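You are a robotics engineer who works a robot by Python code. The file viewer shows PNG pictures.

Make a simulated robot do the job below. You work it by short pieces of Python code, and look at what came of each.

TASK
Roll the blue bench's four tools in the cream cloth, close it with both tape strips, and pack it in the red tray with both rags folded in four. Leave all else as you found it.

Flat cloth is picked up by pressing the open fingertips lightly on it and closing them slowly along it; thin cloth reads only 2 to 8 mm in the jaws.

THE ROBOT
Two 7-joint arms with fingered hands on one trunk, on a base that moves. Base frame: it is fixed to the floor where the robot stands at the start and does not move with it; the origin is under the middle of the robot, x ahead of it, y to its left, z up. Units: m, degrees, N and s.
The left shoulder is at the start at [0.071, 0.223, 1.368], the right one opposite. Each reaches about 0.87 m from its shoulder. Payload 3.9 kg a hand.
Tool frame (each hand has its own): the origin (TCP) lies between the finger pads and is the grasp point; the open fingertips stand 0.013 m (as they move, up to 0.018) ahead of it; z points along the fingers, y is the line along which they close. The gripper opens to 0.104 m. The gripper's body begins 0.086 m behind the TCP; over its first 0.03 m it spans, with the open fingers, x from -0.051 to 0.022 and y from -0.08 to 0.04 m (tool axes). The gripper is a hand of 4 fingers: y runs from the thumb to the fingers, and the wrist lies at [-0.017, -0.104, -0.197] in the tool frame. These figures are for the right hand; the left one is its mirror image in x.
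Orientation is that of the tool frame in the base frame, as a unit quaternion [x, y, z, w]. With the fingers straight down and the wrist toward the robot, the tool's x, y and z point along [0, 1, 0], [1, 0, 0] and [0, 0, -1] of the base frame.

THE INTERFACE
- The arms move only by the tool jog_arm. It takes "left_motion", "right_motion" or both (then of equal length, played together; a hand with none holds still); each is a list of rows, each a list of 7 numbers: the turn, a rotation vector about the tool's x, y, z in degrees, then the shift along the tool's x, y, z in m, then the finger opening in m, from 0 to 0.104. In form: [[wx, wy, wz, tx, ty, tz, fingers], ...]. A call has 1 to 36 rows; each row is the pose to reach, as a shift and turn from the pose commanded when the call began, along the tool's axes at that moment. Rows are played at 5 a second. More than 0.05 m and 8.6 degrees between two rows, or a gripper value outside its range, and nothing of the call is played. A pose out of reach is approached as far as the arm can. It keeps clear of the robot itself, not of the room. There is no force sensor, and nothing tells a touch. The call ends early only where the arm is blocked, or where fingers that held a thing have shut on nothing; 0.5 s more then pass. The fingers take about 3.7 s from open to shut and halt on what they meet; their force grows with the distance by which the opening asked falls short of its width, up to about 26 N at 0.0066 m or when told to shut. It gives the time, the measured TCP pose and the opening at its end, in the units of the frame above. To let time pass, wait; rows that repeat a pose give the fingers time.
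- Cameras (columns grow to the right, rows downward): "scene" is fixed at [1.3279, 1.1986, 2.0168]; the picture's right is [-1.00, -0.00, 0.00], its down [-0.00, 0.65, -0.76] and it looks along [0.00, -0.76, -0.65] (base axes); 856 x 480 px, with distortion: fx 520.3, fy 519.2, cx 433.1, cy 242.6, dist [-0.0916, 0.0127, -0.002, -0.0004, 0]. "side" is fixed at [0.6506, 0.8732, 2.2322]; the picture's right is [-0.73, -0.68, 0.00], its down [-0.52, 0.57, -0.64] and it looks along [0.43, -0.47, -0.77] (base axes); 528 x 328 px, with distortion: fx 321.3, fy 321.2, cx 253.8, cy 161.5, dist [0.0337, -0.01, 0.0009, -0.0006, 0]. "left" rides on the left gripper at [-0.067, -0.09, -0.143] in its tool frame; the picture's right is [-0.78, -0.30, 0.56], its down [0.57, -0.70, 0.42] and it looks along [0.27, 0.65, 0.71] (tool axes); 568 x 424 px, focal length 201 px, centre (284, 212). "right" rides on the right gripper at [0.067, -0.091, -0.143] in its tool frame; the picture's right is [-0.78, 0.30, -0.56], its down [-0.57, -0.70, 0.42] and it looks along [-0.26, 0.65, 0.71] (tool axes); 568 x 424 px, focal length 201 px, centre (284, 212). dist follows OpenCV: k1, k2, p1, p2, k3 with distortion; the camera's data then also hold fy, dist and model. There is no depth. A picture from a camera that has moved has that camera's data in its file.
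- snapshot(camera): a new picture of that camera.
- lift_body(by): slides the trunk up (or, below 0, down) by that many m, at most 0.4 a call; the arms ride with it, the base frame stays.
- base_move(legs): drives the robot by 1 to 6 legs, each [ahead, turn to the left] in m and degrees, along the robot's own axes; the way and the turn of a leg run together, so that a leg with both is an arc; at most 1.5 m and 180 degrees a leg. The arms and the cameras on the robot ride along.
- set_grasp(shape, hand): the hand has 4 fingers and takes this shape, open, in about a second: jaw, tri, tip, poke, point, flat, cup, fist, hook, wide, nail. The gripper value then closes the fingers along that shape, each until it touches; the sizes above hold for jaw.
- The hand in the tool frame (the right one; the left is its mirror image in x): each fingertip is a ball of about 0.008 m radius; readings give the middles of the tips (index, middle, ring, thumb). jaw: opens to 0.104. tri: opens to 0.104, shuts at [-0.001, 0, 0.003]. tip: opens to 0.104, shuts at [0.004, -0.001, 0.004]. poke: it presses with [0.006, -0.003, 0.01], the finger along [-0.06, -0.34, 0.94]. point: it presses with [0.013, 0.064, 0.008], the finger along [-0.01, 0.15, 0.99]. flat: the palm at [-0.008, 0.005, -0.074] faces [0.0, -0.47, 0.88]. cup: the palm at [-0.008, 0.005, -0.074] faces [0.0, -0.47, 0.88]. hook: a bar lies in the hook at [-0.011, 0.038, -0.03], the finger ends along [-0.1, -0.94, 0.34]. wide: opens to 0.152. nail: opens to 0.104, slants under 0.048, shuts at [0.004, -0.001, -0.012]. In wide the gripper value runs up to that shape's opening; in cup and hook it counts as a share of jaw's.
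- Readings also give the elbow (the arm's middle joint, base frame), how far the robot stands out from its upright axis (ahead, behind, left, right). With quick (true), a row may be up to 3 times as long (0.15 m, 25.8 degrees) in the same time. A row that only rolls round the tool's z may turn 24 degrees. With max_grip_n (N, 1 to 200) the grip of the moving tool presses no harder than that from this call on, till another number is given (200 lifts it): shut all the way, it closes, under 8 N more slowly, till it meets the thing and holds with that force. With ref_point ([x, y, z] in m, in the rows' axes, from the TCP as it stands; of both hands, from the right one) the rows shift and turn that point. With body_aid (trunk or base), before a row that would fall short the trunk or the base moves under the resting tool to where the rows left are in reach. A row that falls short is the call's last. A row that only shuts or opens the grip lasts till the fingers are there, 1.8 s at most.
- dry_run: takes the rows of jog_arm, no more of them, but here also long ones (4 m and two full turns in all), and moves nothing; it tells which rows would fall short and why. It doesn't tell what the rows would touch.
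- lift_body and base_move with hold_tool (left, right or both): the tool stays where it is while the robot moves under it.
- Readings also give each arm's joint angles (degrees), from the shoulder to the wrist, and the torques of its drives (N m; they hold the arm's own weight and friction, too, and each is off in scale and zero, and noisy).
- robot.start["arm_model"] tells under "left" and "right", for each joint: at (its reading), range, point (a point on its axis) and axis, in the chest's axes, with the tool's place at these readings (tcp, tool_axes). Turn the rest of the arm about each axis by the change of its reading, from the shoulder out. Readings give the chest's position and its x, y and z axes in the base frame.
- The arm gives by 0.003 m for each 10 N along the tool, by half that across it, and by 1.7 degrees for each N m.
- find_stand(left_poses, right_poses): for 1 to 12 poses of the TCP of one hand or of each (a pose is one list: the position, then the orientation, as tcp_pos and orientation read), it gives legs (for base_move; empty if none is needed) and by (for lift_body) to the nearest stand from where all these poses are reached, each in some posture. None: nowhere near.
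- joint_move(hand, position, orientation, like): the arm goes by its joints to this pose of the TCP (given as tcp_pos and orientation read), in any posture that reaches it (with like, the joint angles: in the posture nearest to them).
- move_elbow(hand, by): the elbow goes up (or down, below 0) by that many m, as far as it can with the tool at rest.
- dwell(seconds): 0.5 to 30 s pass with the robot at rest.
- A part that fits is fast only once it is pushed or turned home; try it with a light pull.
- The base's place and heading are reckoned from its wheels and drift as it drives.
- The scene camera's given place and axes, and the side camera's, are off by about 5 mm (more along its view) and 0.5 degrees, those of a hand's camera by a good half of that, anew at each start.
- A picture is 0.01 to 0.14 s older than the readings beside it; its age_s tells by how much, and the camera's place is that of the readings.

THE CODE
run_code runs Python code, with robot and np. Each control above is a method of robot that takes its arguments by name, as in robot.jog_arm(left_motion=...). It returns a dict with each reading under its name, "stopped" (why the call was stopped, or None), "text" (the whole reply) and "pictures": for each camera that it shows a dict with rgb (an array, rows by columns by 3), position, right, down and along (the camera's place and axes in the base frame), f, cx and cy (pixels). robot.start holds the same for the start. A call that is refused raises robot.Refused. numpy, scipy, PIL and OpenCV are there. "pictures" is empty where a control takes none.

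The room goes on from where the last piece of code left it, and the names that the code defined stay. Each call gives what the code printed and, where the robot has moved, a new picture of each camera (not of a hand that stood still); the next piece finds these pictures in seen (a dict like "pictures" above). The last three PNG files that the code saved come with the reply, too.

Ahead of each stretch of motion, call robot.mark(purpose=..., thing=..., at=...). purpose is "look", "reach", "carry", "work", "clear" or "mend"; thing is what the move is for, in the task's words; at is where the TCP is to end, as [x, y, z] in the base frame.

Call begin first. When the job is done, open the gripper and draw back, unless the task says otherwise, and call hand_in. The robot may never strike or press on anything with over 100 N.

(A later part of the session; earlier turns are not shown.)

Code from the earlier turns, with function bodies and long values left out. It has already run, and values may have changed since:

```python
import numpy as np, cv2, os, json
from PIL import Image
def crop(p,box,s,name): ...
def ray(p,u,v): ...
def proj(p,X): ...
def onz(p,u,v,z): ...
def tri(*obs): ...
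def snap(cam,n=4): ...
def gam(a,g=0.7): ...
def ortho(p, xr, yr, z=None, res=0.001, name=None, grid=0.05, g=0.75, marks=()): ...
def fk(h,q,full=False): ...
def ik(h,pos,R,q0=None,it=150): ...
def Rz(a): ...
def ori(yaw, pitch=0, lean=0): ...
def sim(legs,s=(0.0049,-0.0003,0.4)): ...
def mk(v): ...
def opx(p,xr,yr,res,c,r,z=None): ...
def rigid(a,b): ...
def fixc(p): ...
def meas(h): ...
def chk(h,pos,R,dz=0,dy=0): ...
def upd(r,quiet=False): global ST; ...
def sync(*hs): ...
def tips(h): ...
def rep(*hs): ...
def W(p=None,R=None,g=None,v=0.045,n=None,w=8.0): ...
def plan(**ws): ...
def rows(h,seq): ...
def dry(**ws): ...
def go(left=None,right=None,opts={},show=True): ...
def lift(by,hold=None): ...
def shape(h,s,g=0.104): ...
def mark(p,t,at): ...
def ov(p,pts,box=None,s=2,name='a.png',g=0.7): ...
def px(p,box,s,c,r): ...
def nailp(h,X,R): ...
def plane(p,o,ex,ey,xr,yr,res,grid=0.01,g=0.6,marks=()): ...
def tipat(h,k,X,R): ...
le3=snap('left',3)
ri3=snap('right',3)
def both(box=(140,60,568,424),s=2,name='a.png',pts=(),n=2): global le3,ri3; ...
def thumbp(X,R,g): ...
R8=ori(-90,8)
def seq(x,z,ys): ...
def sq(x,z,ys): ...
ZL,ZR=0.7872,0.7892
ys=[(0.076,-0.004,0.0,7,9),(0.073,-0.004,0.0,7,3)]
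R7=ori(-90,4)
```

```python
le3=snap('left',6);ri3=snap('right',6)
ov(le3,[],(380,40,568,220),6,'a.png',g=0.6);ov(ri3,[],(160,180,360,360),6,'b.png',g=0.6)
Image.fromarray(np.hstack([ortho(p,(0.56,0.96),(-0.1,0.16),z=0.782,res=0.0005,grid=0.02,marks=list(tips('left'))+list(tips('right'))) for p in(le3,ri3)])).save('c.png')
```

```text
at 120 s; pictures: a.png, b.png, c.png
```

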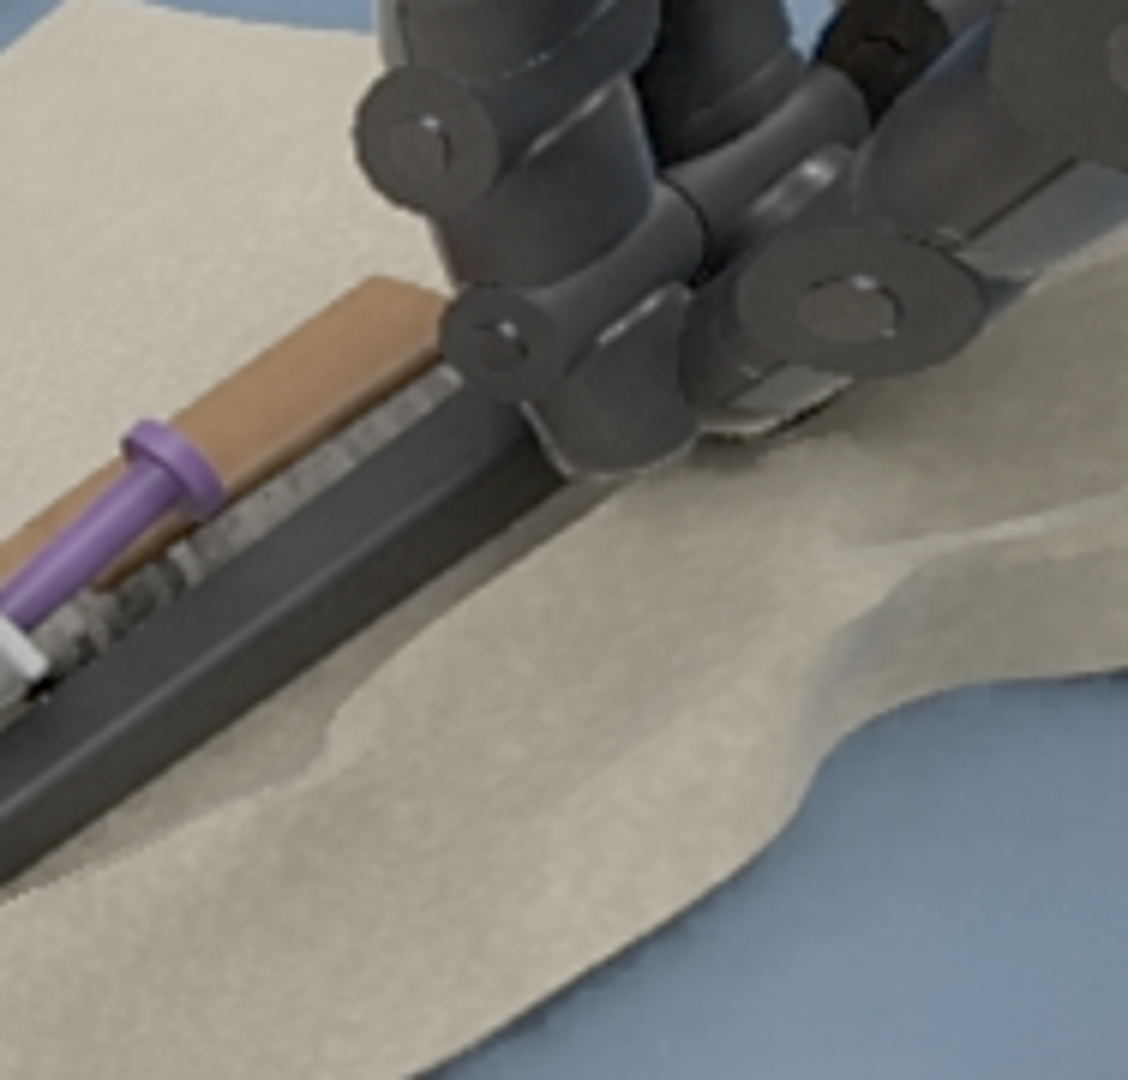

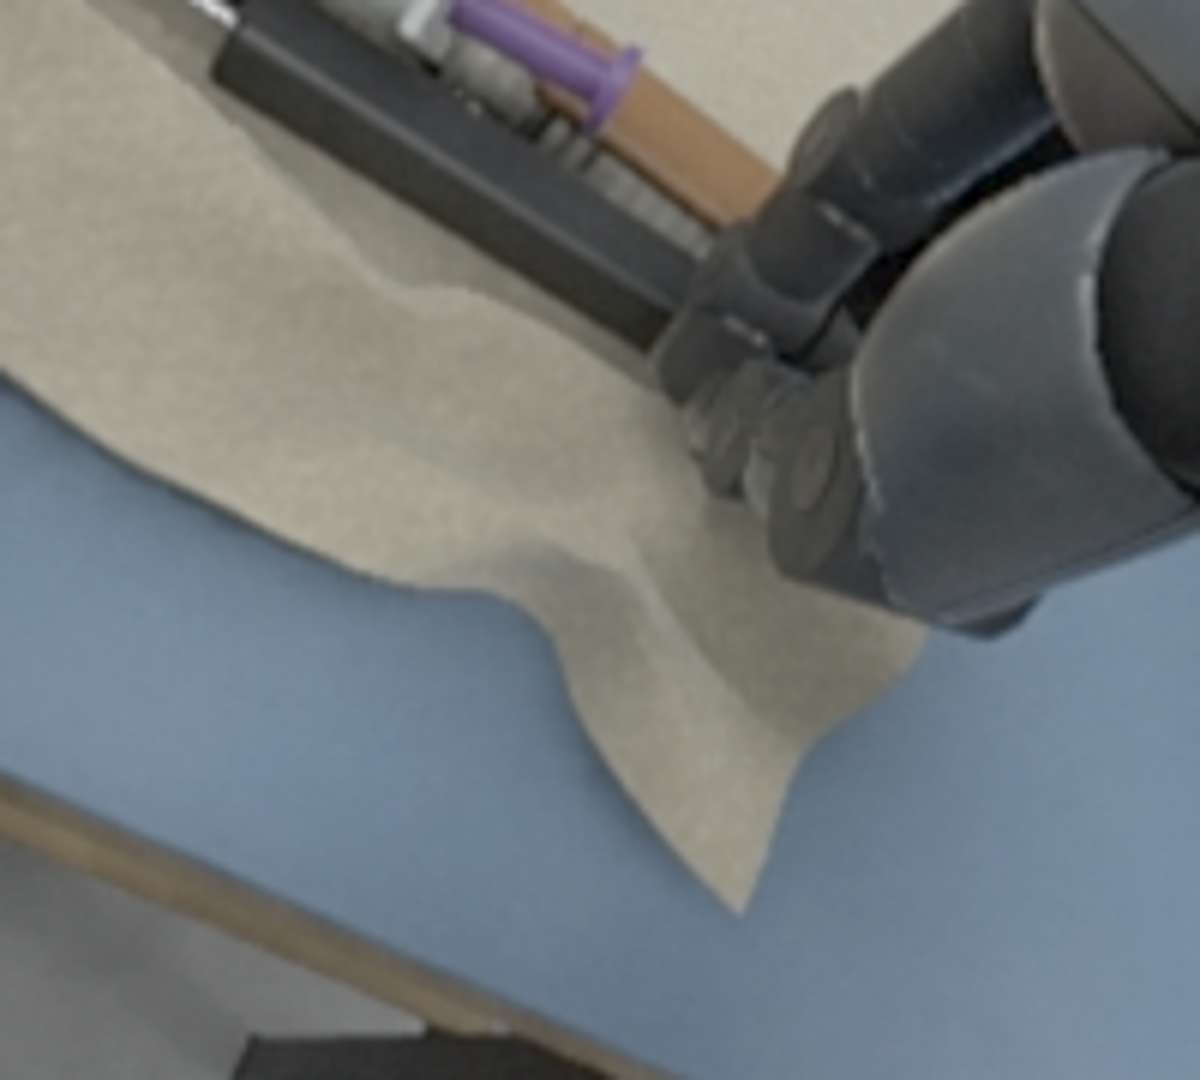

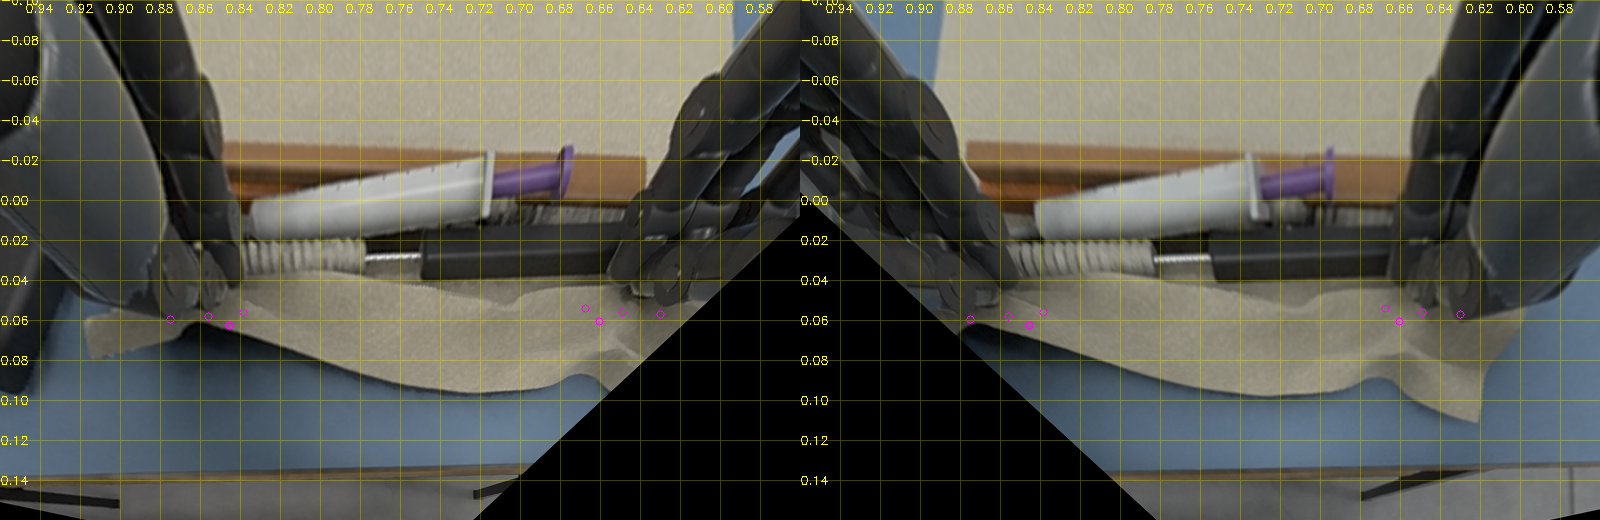

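```python
mark('mend','cream cloth',[0.652,0.064,0.79])
ys=[(0.094,0.016,0.026,1.5,4),(0.094,-0.003,0.026,1.5,4)]
go(right=sq(0.648,ZR,ys))
ys=[(0.071,-0.0035,0.0,6,10),(0.068,-0.0035,0.0,6,3)]
go(right=sq(0.648,ZR,ys))
both(name='b.png')
go(right=[W([0.65,0.060,0.81],R7,v=0.006)])
both()
```

```text
right joints allow a turn about the tool's z of: [30.0, -270.0]
right p [0.6485 0.0728 0.793 ] err mm [ 0.5 -0.3  3.3] deg [-0.3  0.1  0.2] gap 0.0248 
   q [-37.2, 21.2, -28.3, 125.6, -20.0, -49.8, 36.1] tq [-0.17, 0.94, 0.59, 6.48, -0.56, 0.24, -0.09] elb [0.5291, 0.51, 1.033] 
   tips [[0.6573, 0.0519, 0.7898], [0.6371, 0.0524, 0.7905], [0.6179, 0.0512, 0.7945], [0.6482, 0.0941, 0.7888]]
chest [0.834, 0.4291, 1.2621] t 121.9
right joints allow a turn about the tool's z of: [20.0, -310.0]
right p [0.6483 0.0608 0.7908] err mm [0.3 0.4 1.3] deg [0.2 0.2 0.3] gap 0.0025 
   q [-37.6, 19.6, -27.7, 123.2, -23.9, -44.2, 37.6] tq [-0.61, 1.17, 0.85, 7.7, -0.95, 0.45, 0.03] elb [0.5371, 0.512, 1.0311] 
   tips [[0.6565, 0.0523, 0.7878], [0.6374, 0.0532, 0.7885], [0.6187, 0.0567, 0.7916], [0.6484, 0.063, 0.7898]]
chest [0.8339, 0.4286, 1.2621] t 124.9
right joints allow a turn about the tool's z of: [20.0, -310.0]
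right p [0.6507 0.0603 0.8107] err mm [0.7 0.3 0.7] deg [-0.   0.1  0.2] gap 0.0014 
   q [-36.6, 20.7, -28.2, 127.4, -20.9, -50.4, 35.8] tq [1.01, 1.36, 0.65, 8.14, -0.98, 0.55, 0.01] elb [0.5309, 0.507, 1.03] 
   tips [[0.6589, 0.0519, 0.8075], [0.6398, 0.0528, 0.8081], [0.6211, 0.0568, 0.8112], [0.6508, 0.0625, 0.8097]]
chest [0.8341, 0.4284, 1.2621] t 126.1
at 126 s; pictures: scene, right, side, b.png, a.png
```

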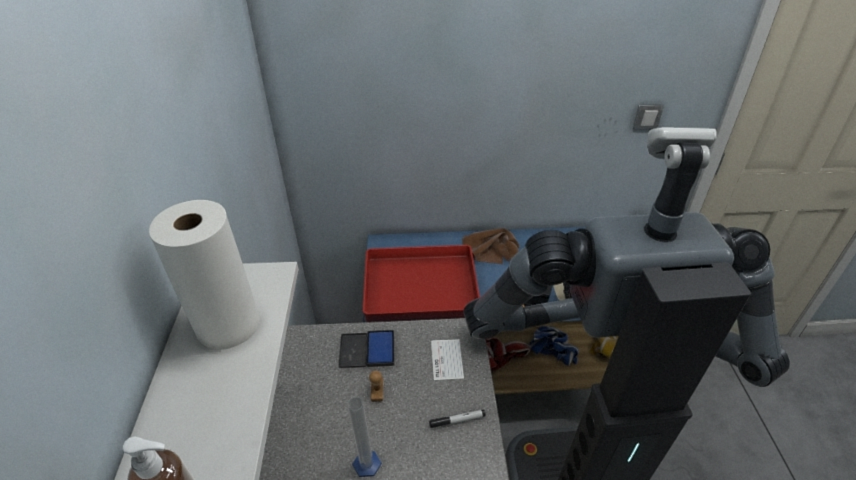

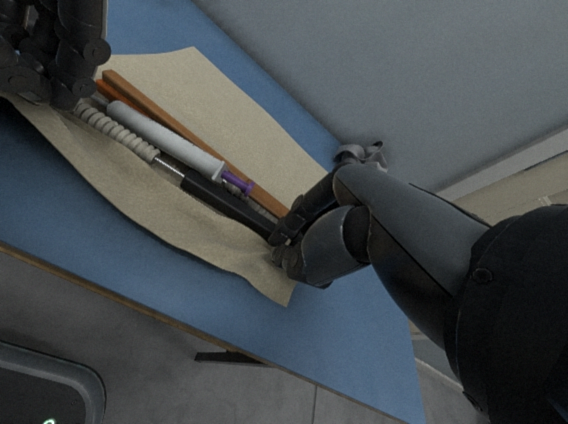

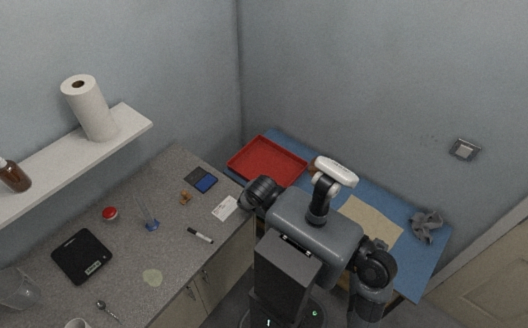

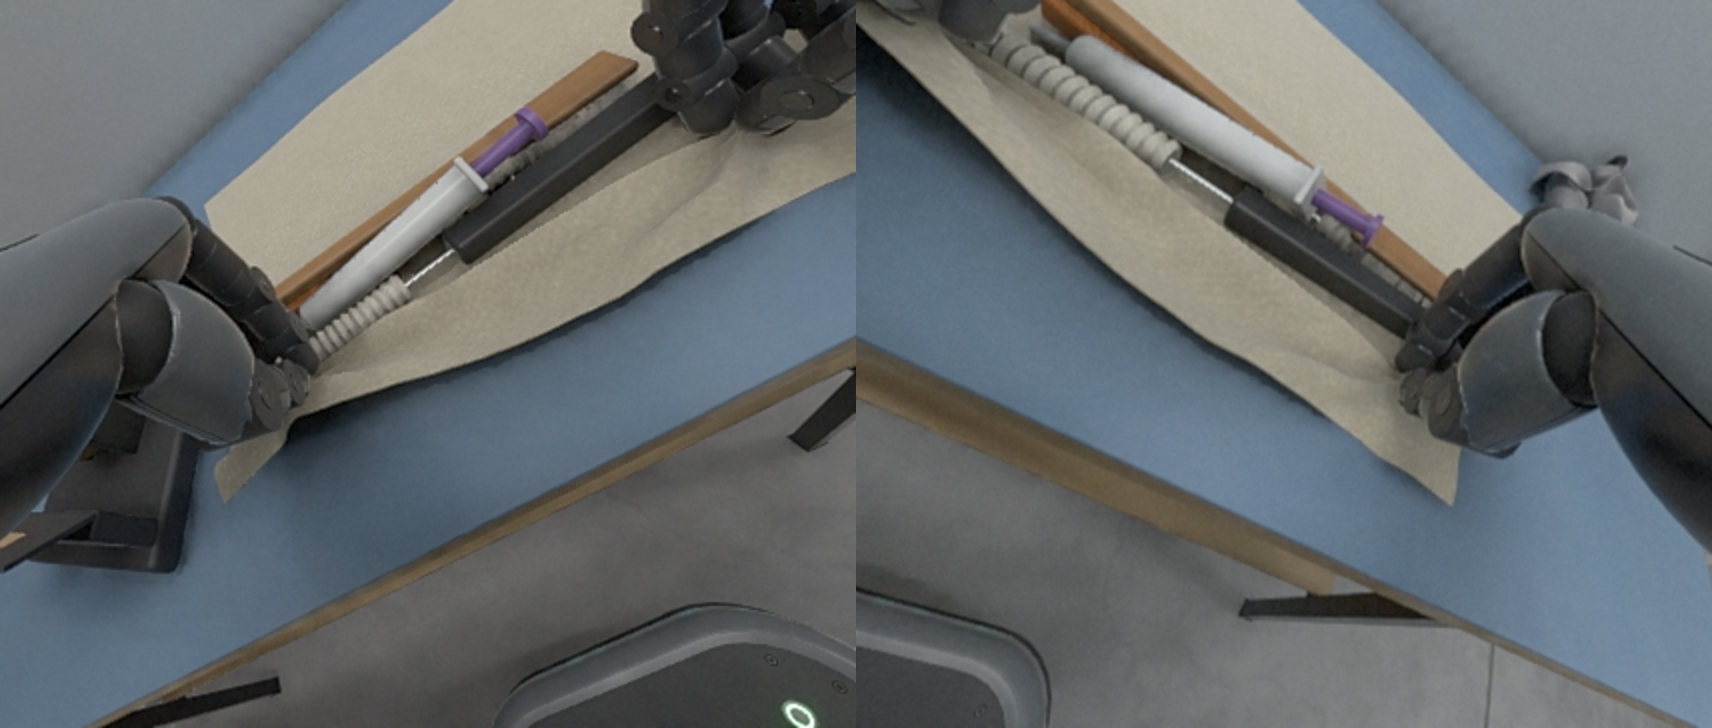

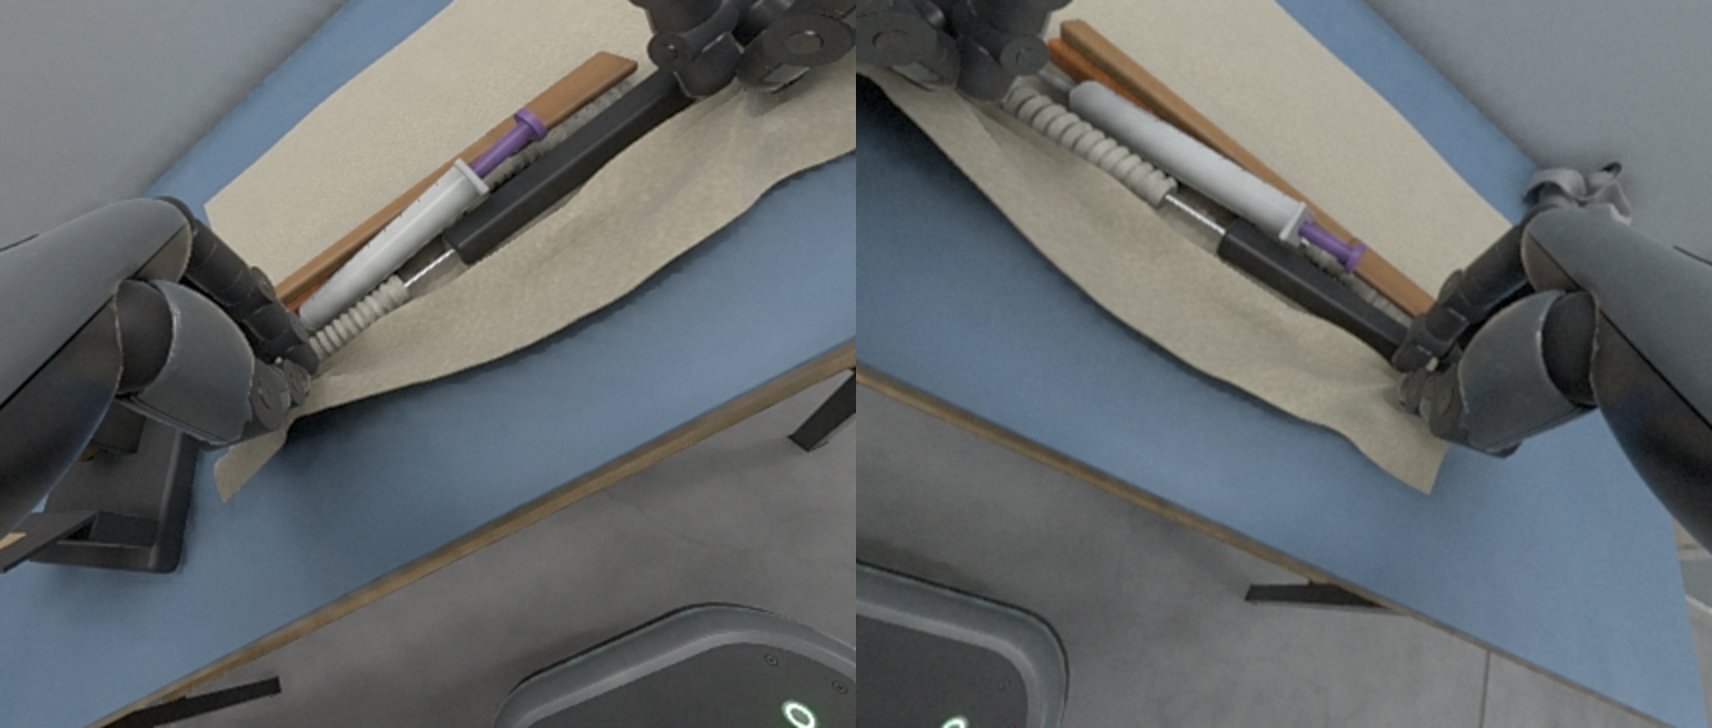

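```python
le3=snap('left',6);ri3=snap('right',6)
ov(le3,[],(380,40,568,220),6,'a.png',g=0.6);ov(ri3,[],(0,40,188,220),6,'b.png',g=0.6)
Image.fromarray(np.hstack([ortho(p,(0.56,0.96),(-0.1,0.16),z=0.785,res=0.0005,grid=0.02,marks=list(tips('left'))+list(tips('right'))) for p in(le3,ri3)])).save('c.png')
```

```text
at 126 s; pictures: a.png, b.png, c.png
```

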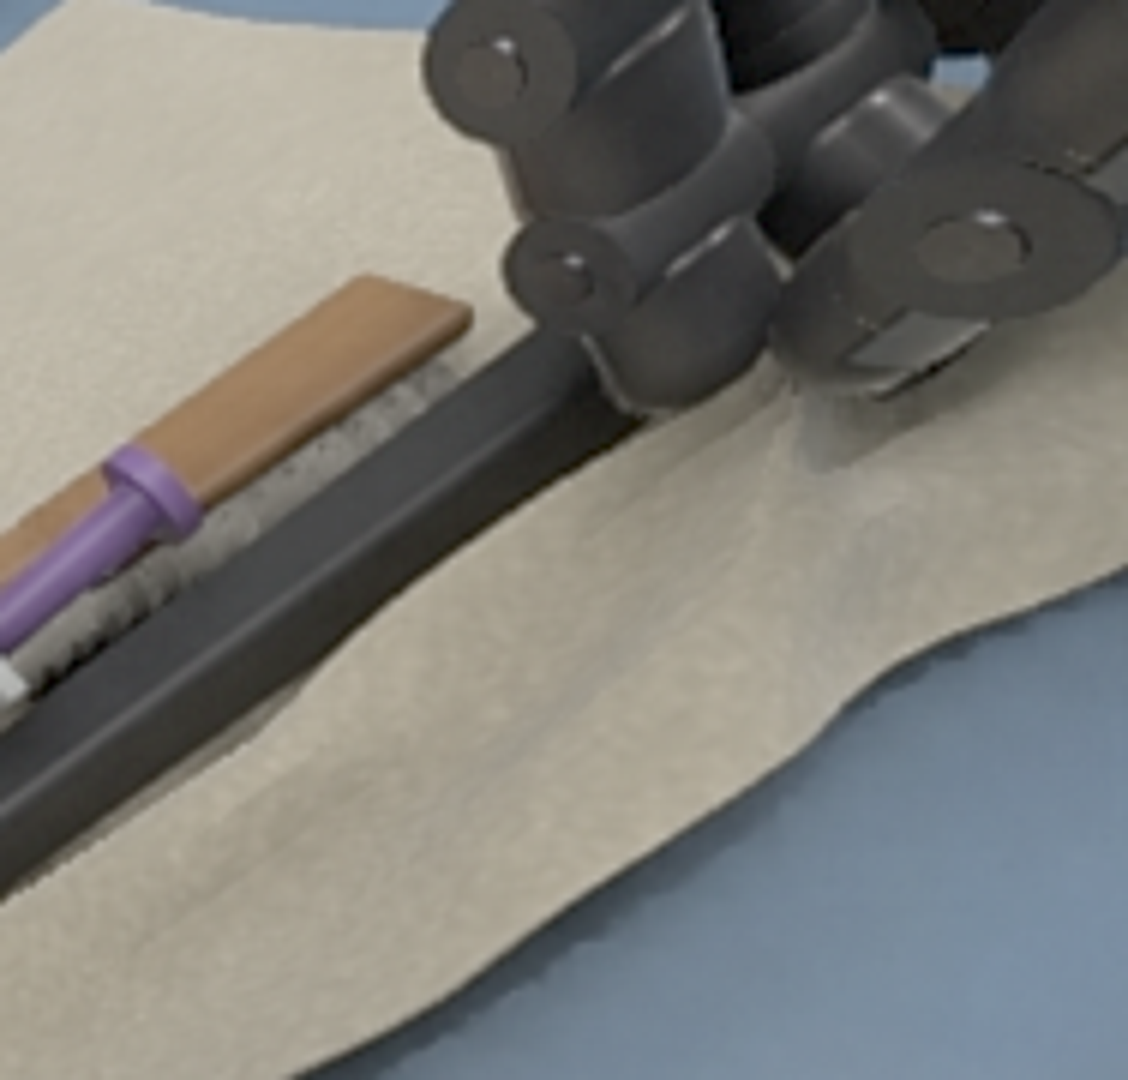

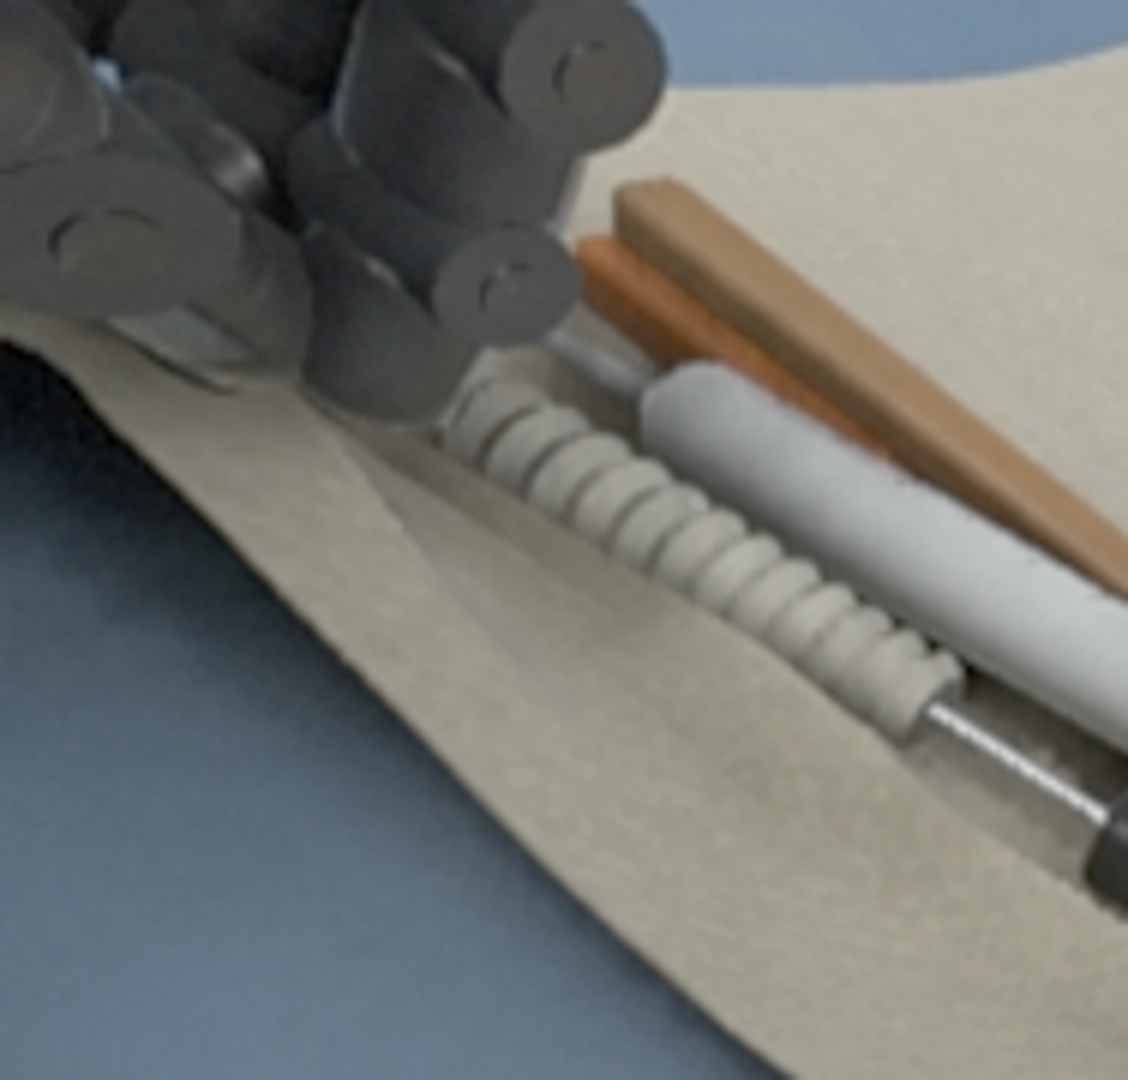

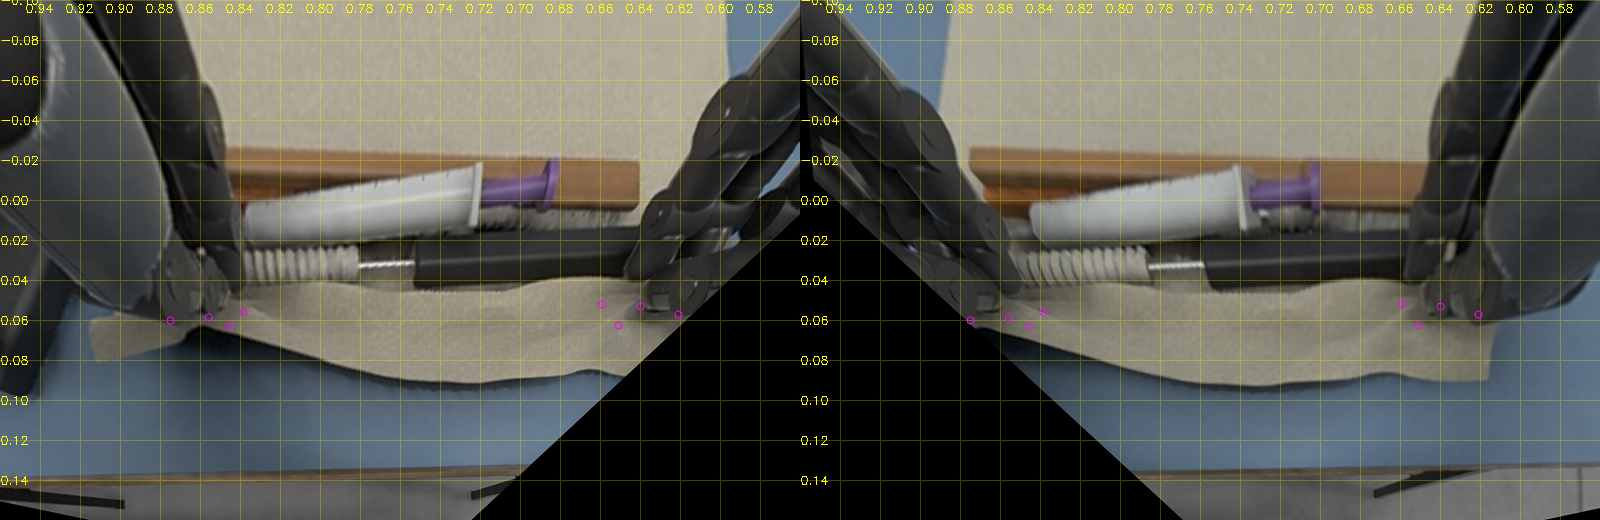

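```python
mark('work','cream cloth',[0.845,-0.012,0.82])
L=[W([0.845,0.05,0.826],ori(-90,0),v=0.008),W([0.845,0.03,0.837],ori(-90,-6),v=0.008),W([0.845,0.005,0.833],ori(-90,-14),v=0.008),W([0.845,-0.012,0.823],ori(-90,-20),v=0.008)]
Rr=[W([0.651,0.052,0.82],ori(-90,0)),W([0.651,0.037,0.829],ori(-90,-6)),W([0.651,0.018,0.829],ori(-90,-14)),W([0.651,0.003,0.822],ori(-90,-20))]
go(left=L,right=Rr)
both(box=(140,0,568,364))
```

```text
left joints allow a turn about the tool's z of: [160.0, -40.0]|right joints allow a turn about the tool's z of: [20.0, -230.0]
left p [ 0.8449 -0.0126  0.8229] err mm [-0.1 -0.6 -0.1] deg [-0.1  0.3  0.1] gap 0.0011 
   q [23.9, 21.0, -58.8, 104.1, 15.8, -88.5, 64.0] tq [9.5, -2.11, 5.04, 6.43, -1.16, 0.35, 0.04] elb [1.1372, 0.233, 1.0151] 
   tips [[0.8383, -0.0166, 0.8185], [0.8561, -0.0151, 0.8202], [0.8751, -0.0144, 0.8225], [0.8456, -0.0119, 0.8242]]
right p [0.6513 0.0029 0.8231] err mm [ 0.3 -0.1  1.1] deg [ 0.  -0.2  0.2] gap 0.0014 
   q [-8.5, 18.5, -21.8, 118.7, 6.4, -88.3, 27.8] tq [7.29, 1.06, 2.39, 8.13, -0.87, 0.28, 0.01] elb [0.5331, 0.362, 0.9841] 
   tips [[0.6595, -0.0035, 0.8167], [0.6404, -0.0029, 0.8177], [0.6217, -0.0005, 0.822], [0.6511, 0.0045, 0.8234]]
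chest [0.8338, 0.4279, 1.2626] t 129.2
at 130 s; pictures: scene, right, left, side, a.png
```

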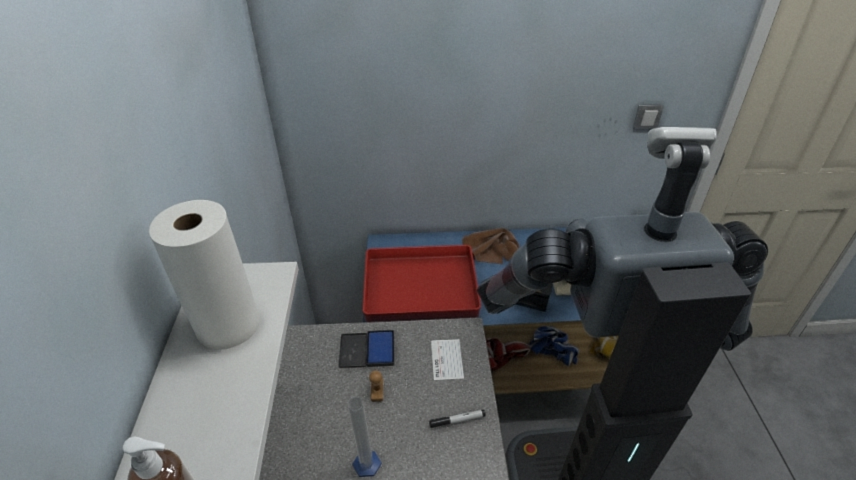

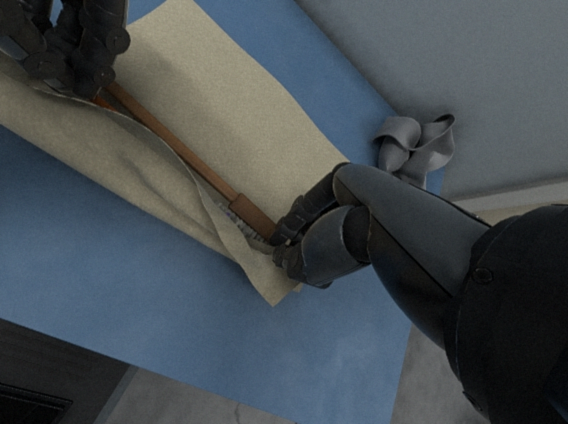

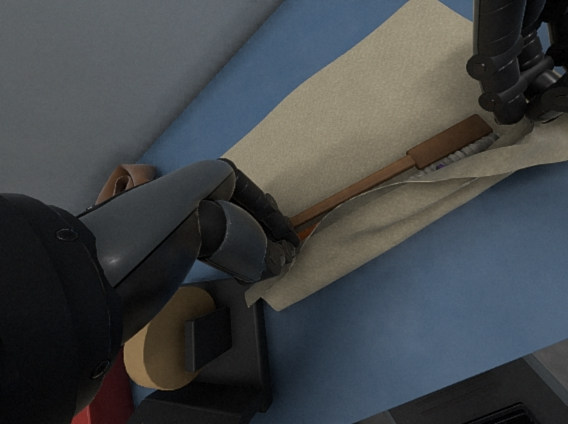

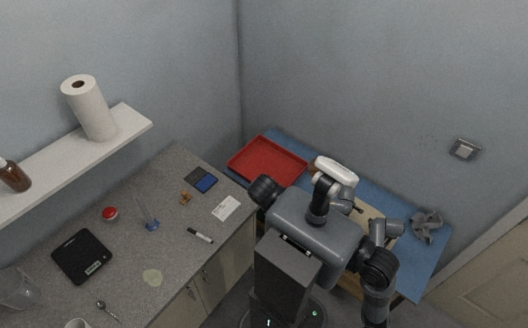

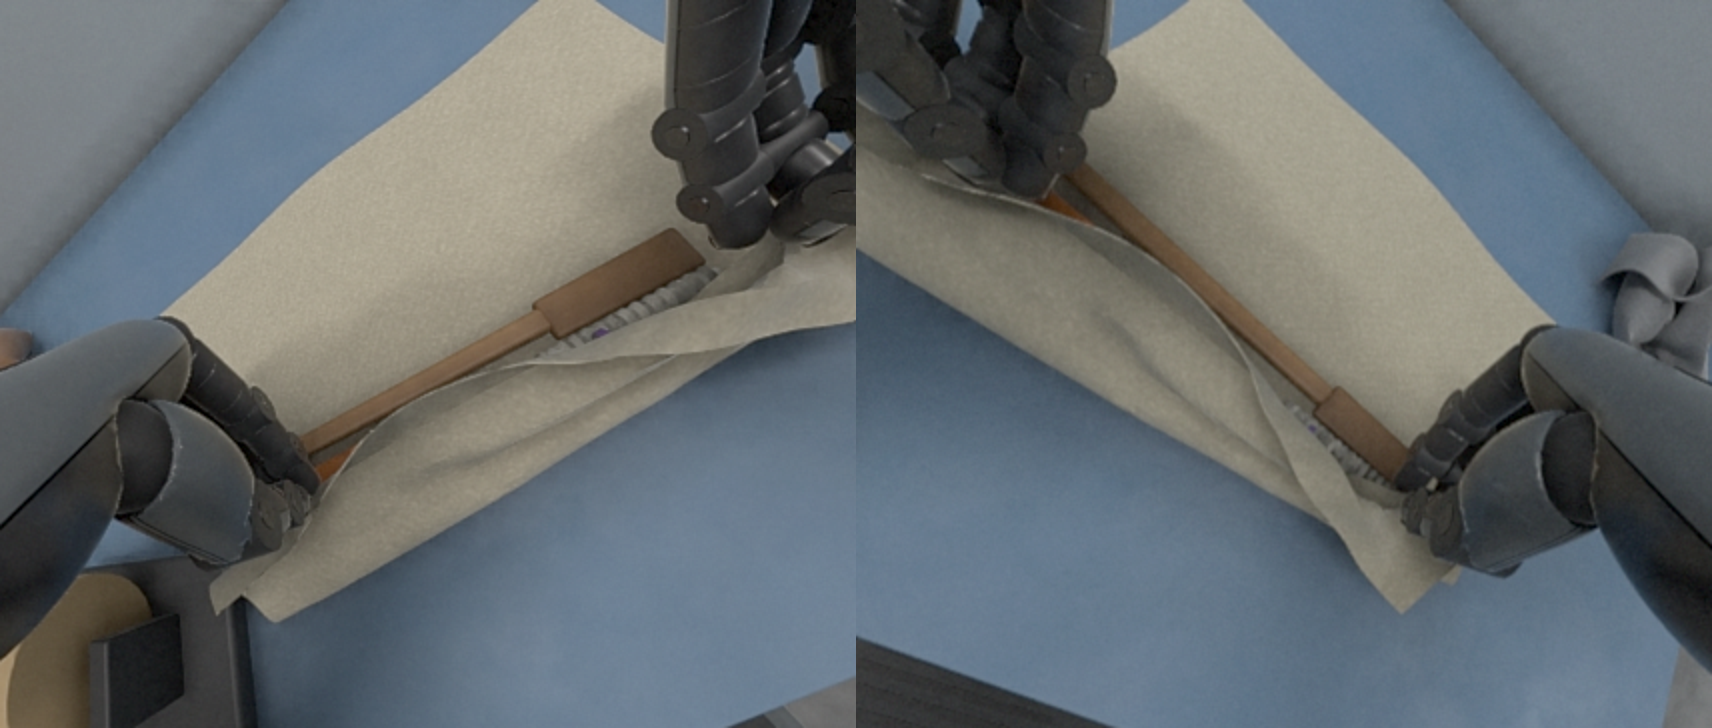

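```python
def maps(z=0.79,xr=(0.56,0.96),yr=(-0.24,0.12),res=0.0005,name='b.png',ps=None,grid=0.02):
    Image.fromarray(np.hstack([ortho(p,xr,yr,z=z,res=res,grid=grid,marks=list(tips('left'))+list(tips('right'))) for p in(ps or(le3,ri3))])).save(name)
le3=snap('left',5);ri3=snap('right',5)
maps(0.783,name='a.png');maps(0.805,yr=(-0.1,0.08))
```

```text
at 134 s; pictures: a.png, b.png
```

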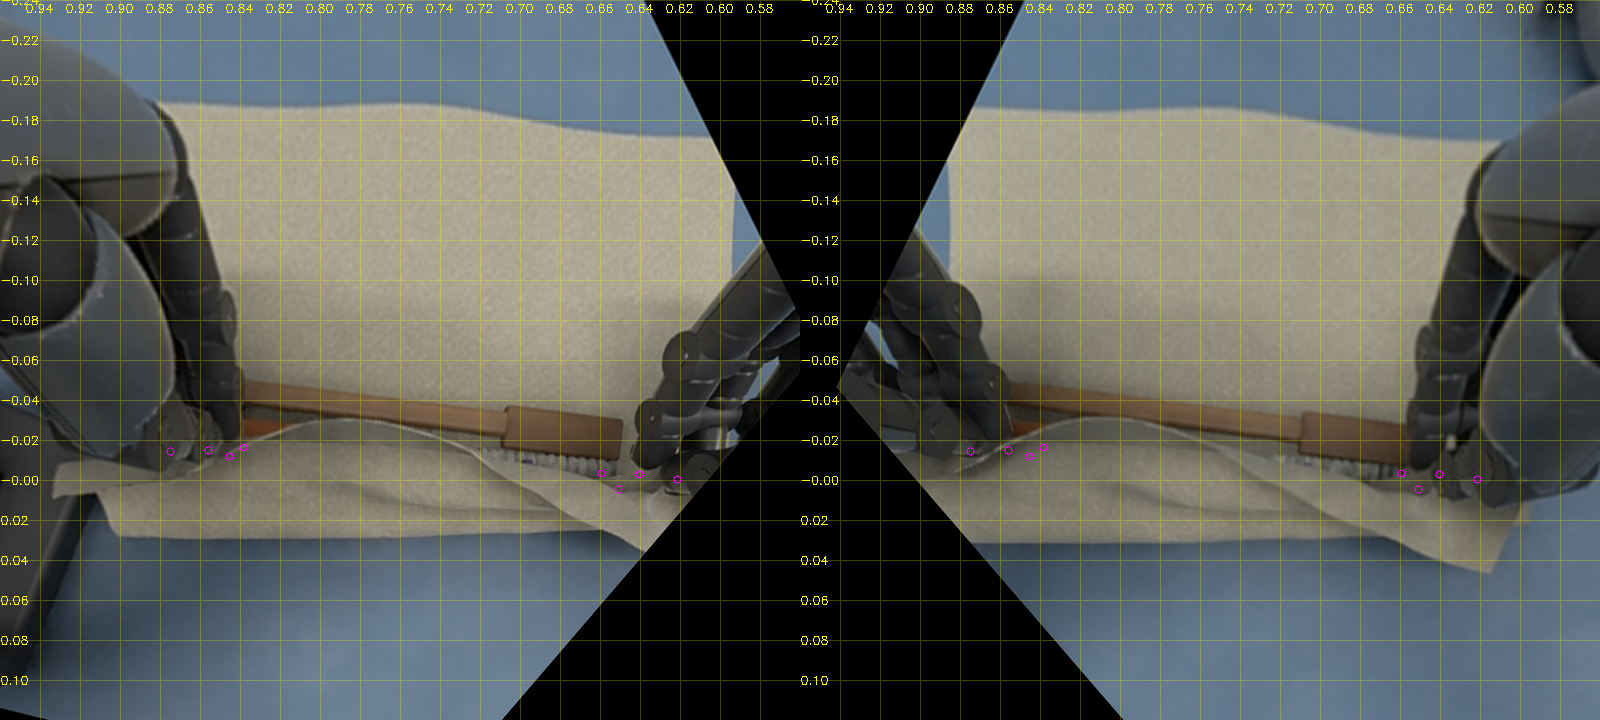

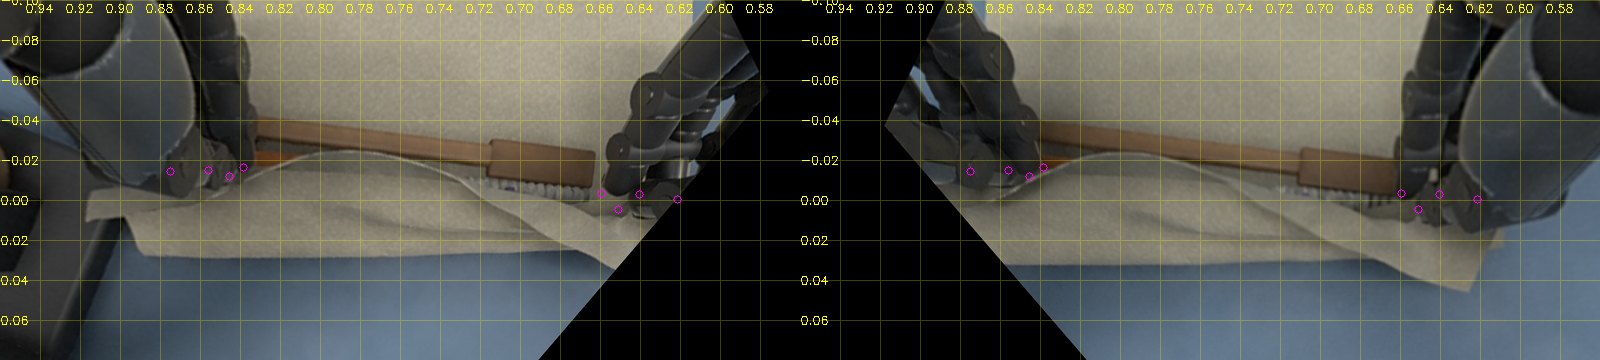

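```python
L=[W([0.845,-0.038,0.822],ori(-90,-22),v=0.007),W([0.845,-0.058,0.808],ori(-90,-25),v=0.007)]
Rr=[W([0.651,-0.014,0.821],ori(-90,-22)),W([0.651,-0.028,0.812],ori(-90,-25))]
mark('work','cream cloth',L[-1]['p'])
go(left=L,right=Rr)
both(box=(140,0,568,364),n=4);maps(0.79,yr=(-0.14,0.08))
```

```text
left joints allow a turn about the tool's z of: [110.0, -30.0]|right joints allow a turn about the tool's z of: [30.0, -210.0]
left p [ 0.8451 -0.0589  0.8077] err mm [ 0.1 -0.9 -0.3] deg [ 0.1 -0.1  0.1] gap 0.0011 
   q [30.9, 16.2, -55.2, 89.8, 24.2, -86.4, 58.3] tq [11.83, -2.05, 5.53, 6.37, -1.03, 0.16, -0.04] elb [1.111, 0.1978, 1.0291] 
   tips [[0.8385, -0.0625, 0.8029], [0.8563, -0.0611, 0.8049], [0.8753, -0.0607, 0.8074], [0.8458, -0.0591, 0.8084]]
right p [ 0.6513 -0.0281  0.813 ] err mm [ 0.3 -0.1  1. ] deg [0.1 0.1 0.1] gap 0.0011 
   q [0.2, 17.3, -20.2, 109.0, 11.1, -91.9, 26.7] tq [9.75, 1.29, 2.62, 7.38, -0.85, 0.22, 0.0] elb [0.54, 0.315, 0.9838] 
   tips [[0.6576, -0.0346, 0.8054], [0.6404, -0.0334, 0.8071], [0.6217, -0.0313, 0.8118], [0.6511, -0.0265, 0.8134]]
chest [0.8338, 0.428, 1.2626] t 136.2
at 136 s; pictures: scene, right, left, side, a.png, b.png
```

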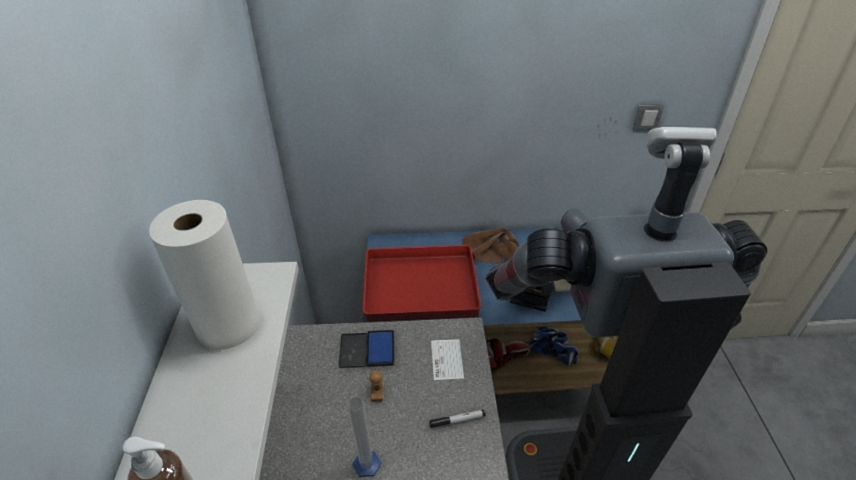

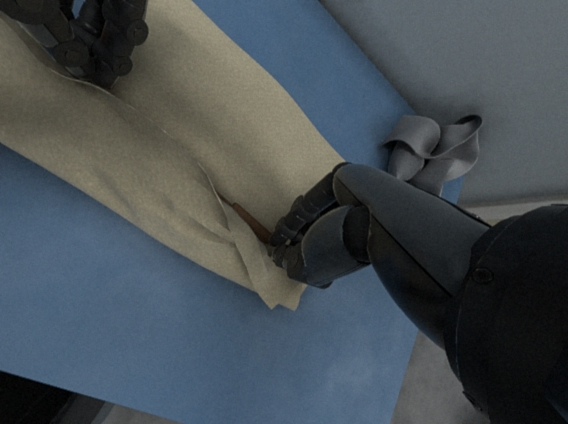

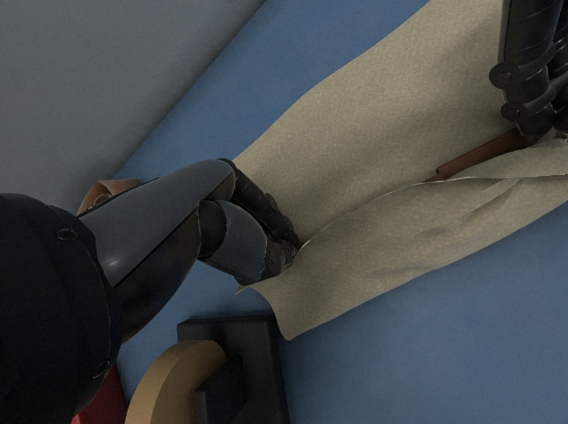

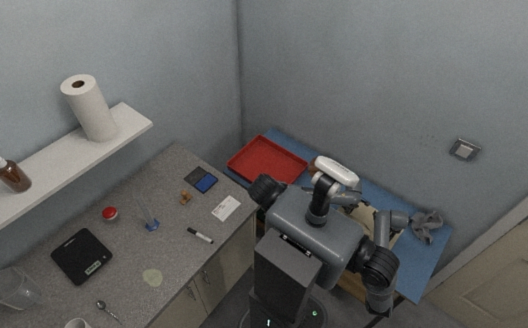

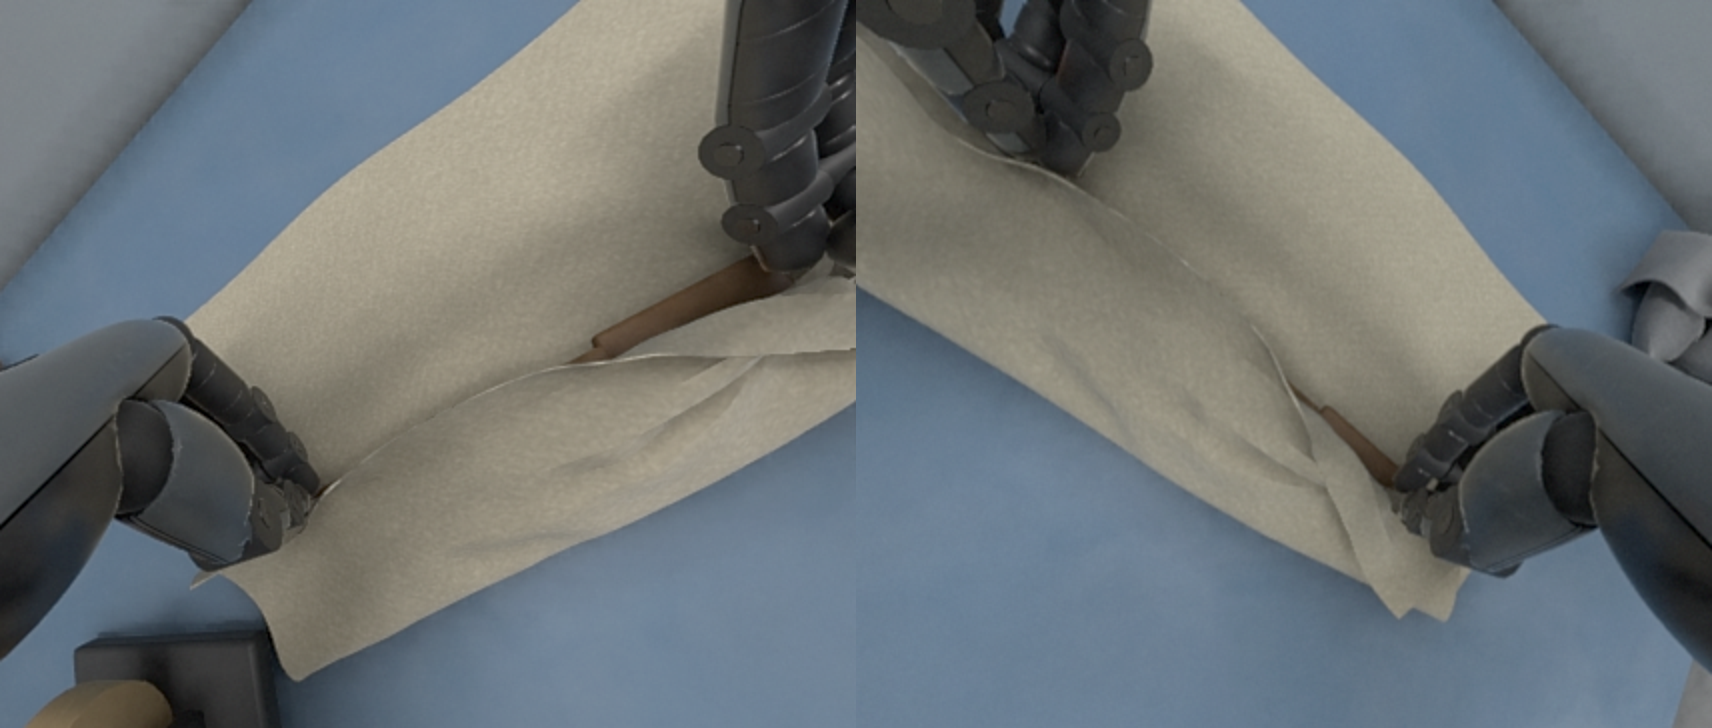

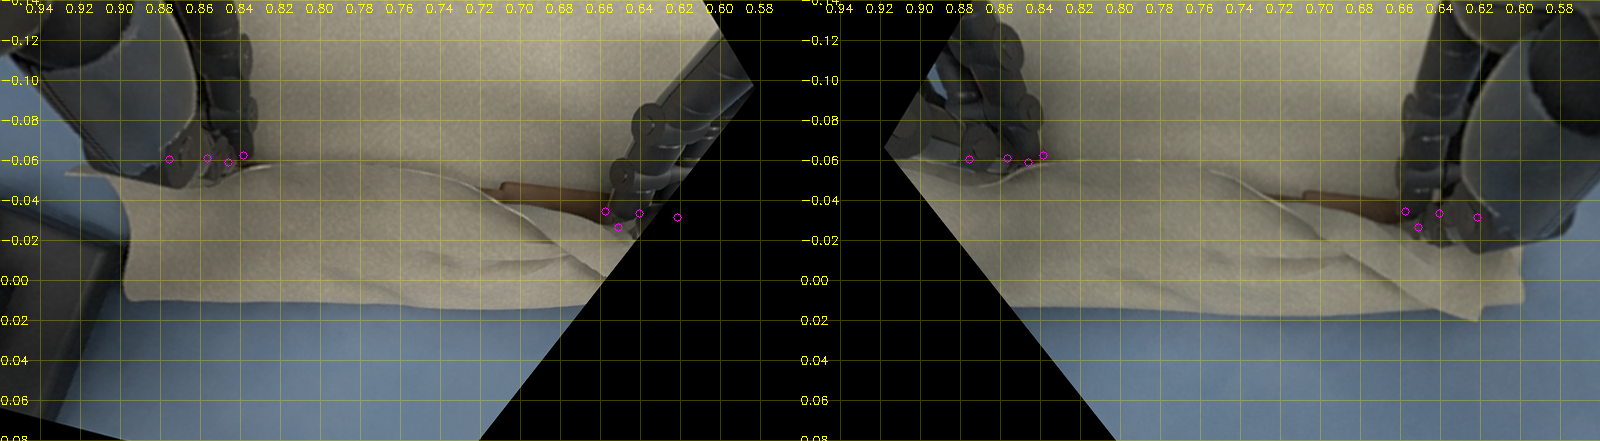

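```python
mark('clear','cream cloth',[0.651,-0.03,0.85])
go(right=[W([0.651,-0.034,0.815],g=0.016,n=3),W([0.651,-0.036,0.825],g=0.02,n=2),W([0.651,-0.02,0.855],ori(-90,-15),v=0.015)])
both(box=(140,0,568,364),n=4);maps(0.795,yr=(-0.14,0.08))
```

```text
right joints allow a turn about the tool's z of: [50.0, -230.0]
right p [ 0.6519 -0.0193  0.8564] err mm [0.9 0.7 1.4] deg [-0.2  0.1  0.1] gap 0.0194 
   q [-6.6, 18.6, -21.1, 121.6, 5.0, -88.5, 28.0] tq [7.95, 1.73, 2.35, 7.59, -0.93, 0.4, 0.01] elb [0.532, 0.3511, 0.9837] 
   tips [[0.6602, -0.0359, 0.8484], [0.641, -0.0355, 0.8475], [0.6209, -0.0368, 0.8526], [0.6527, -0.0001, 0.8578]]
chest [0.8337, 0.4286, 1.2628] t 138.4
at 138 s; pictures: scene, right, side, a.png, b.png
```

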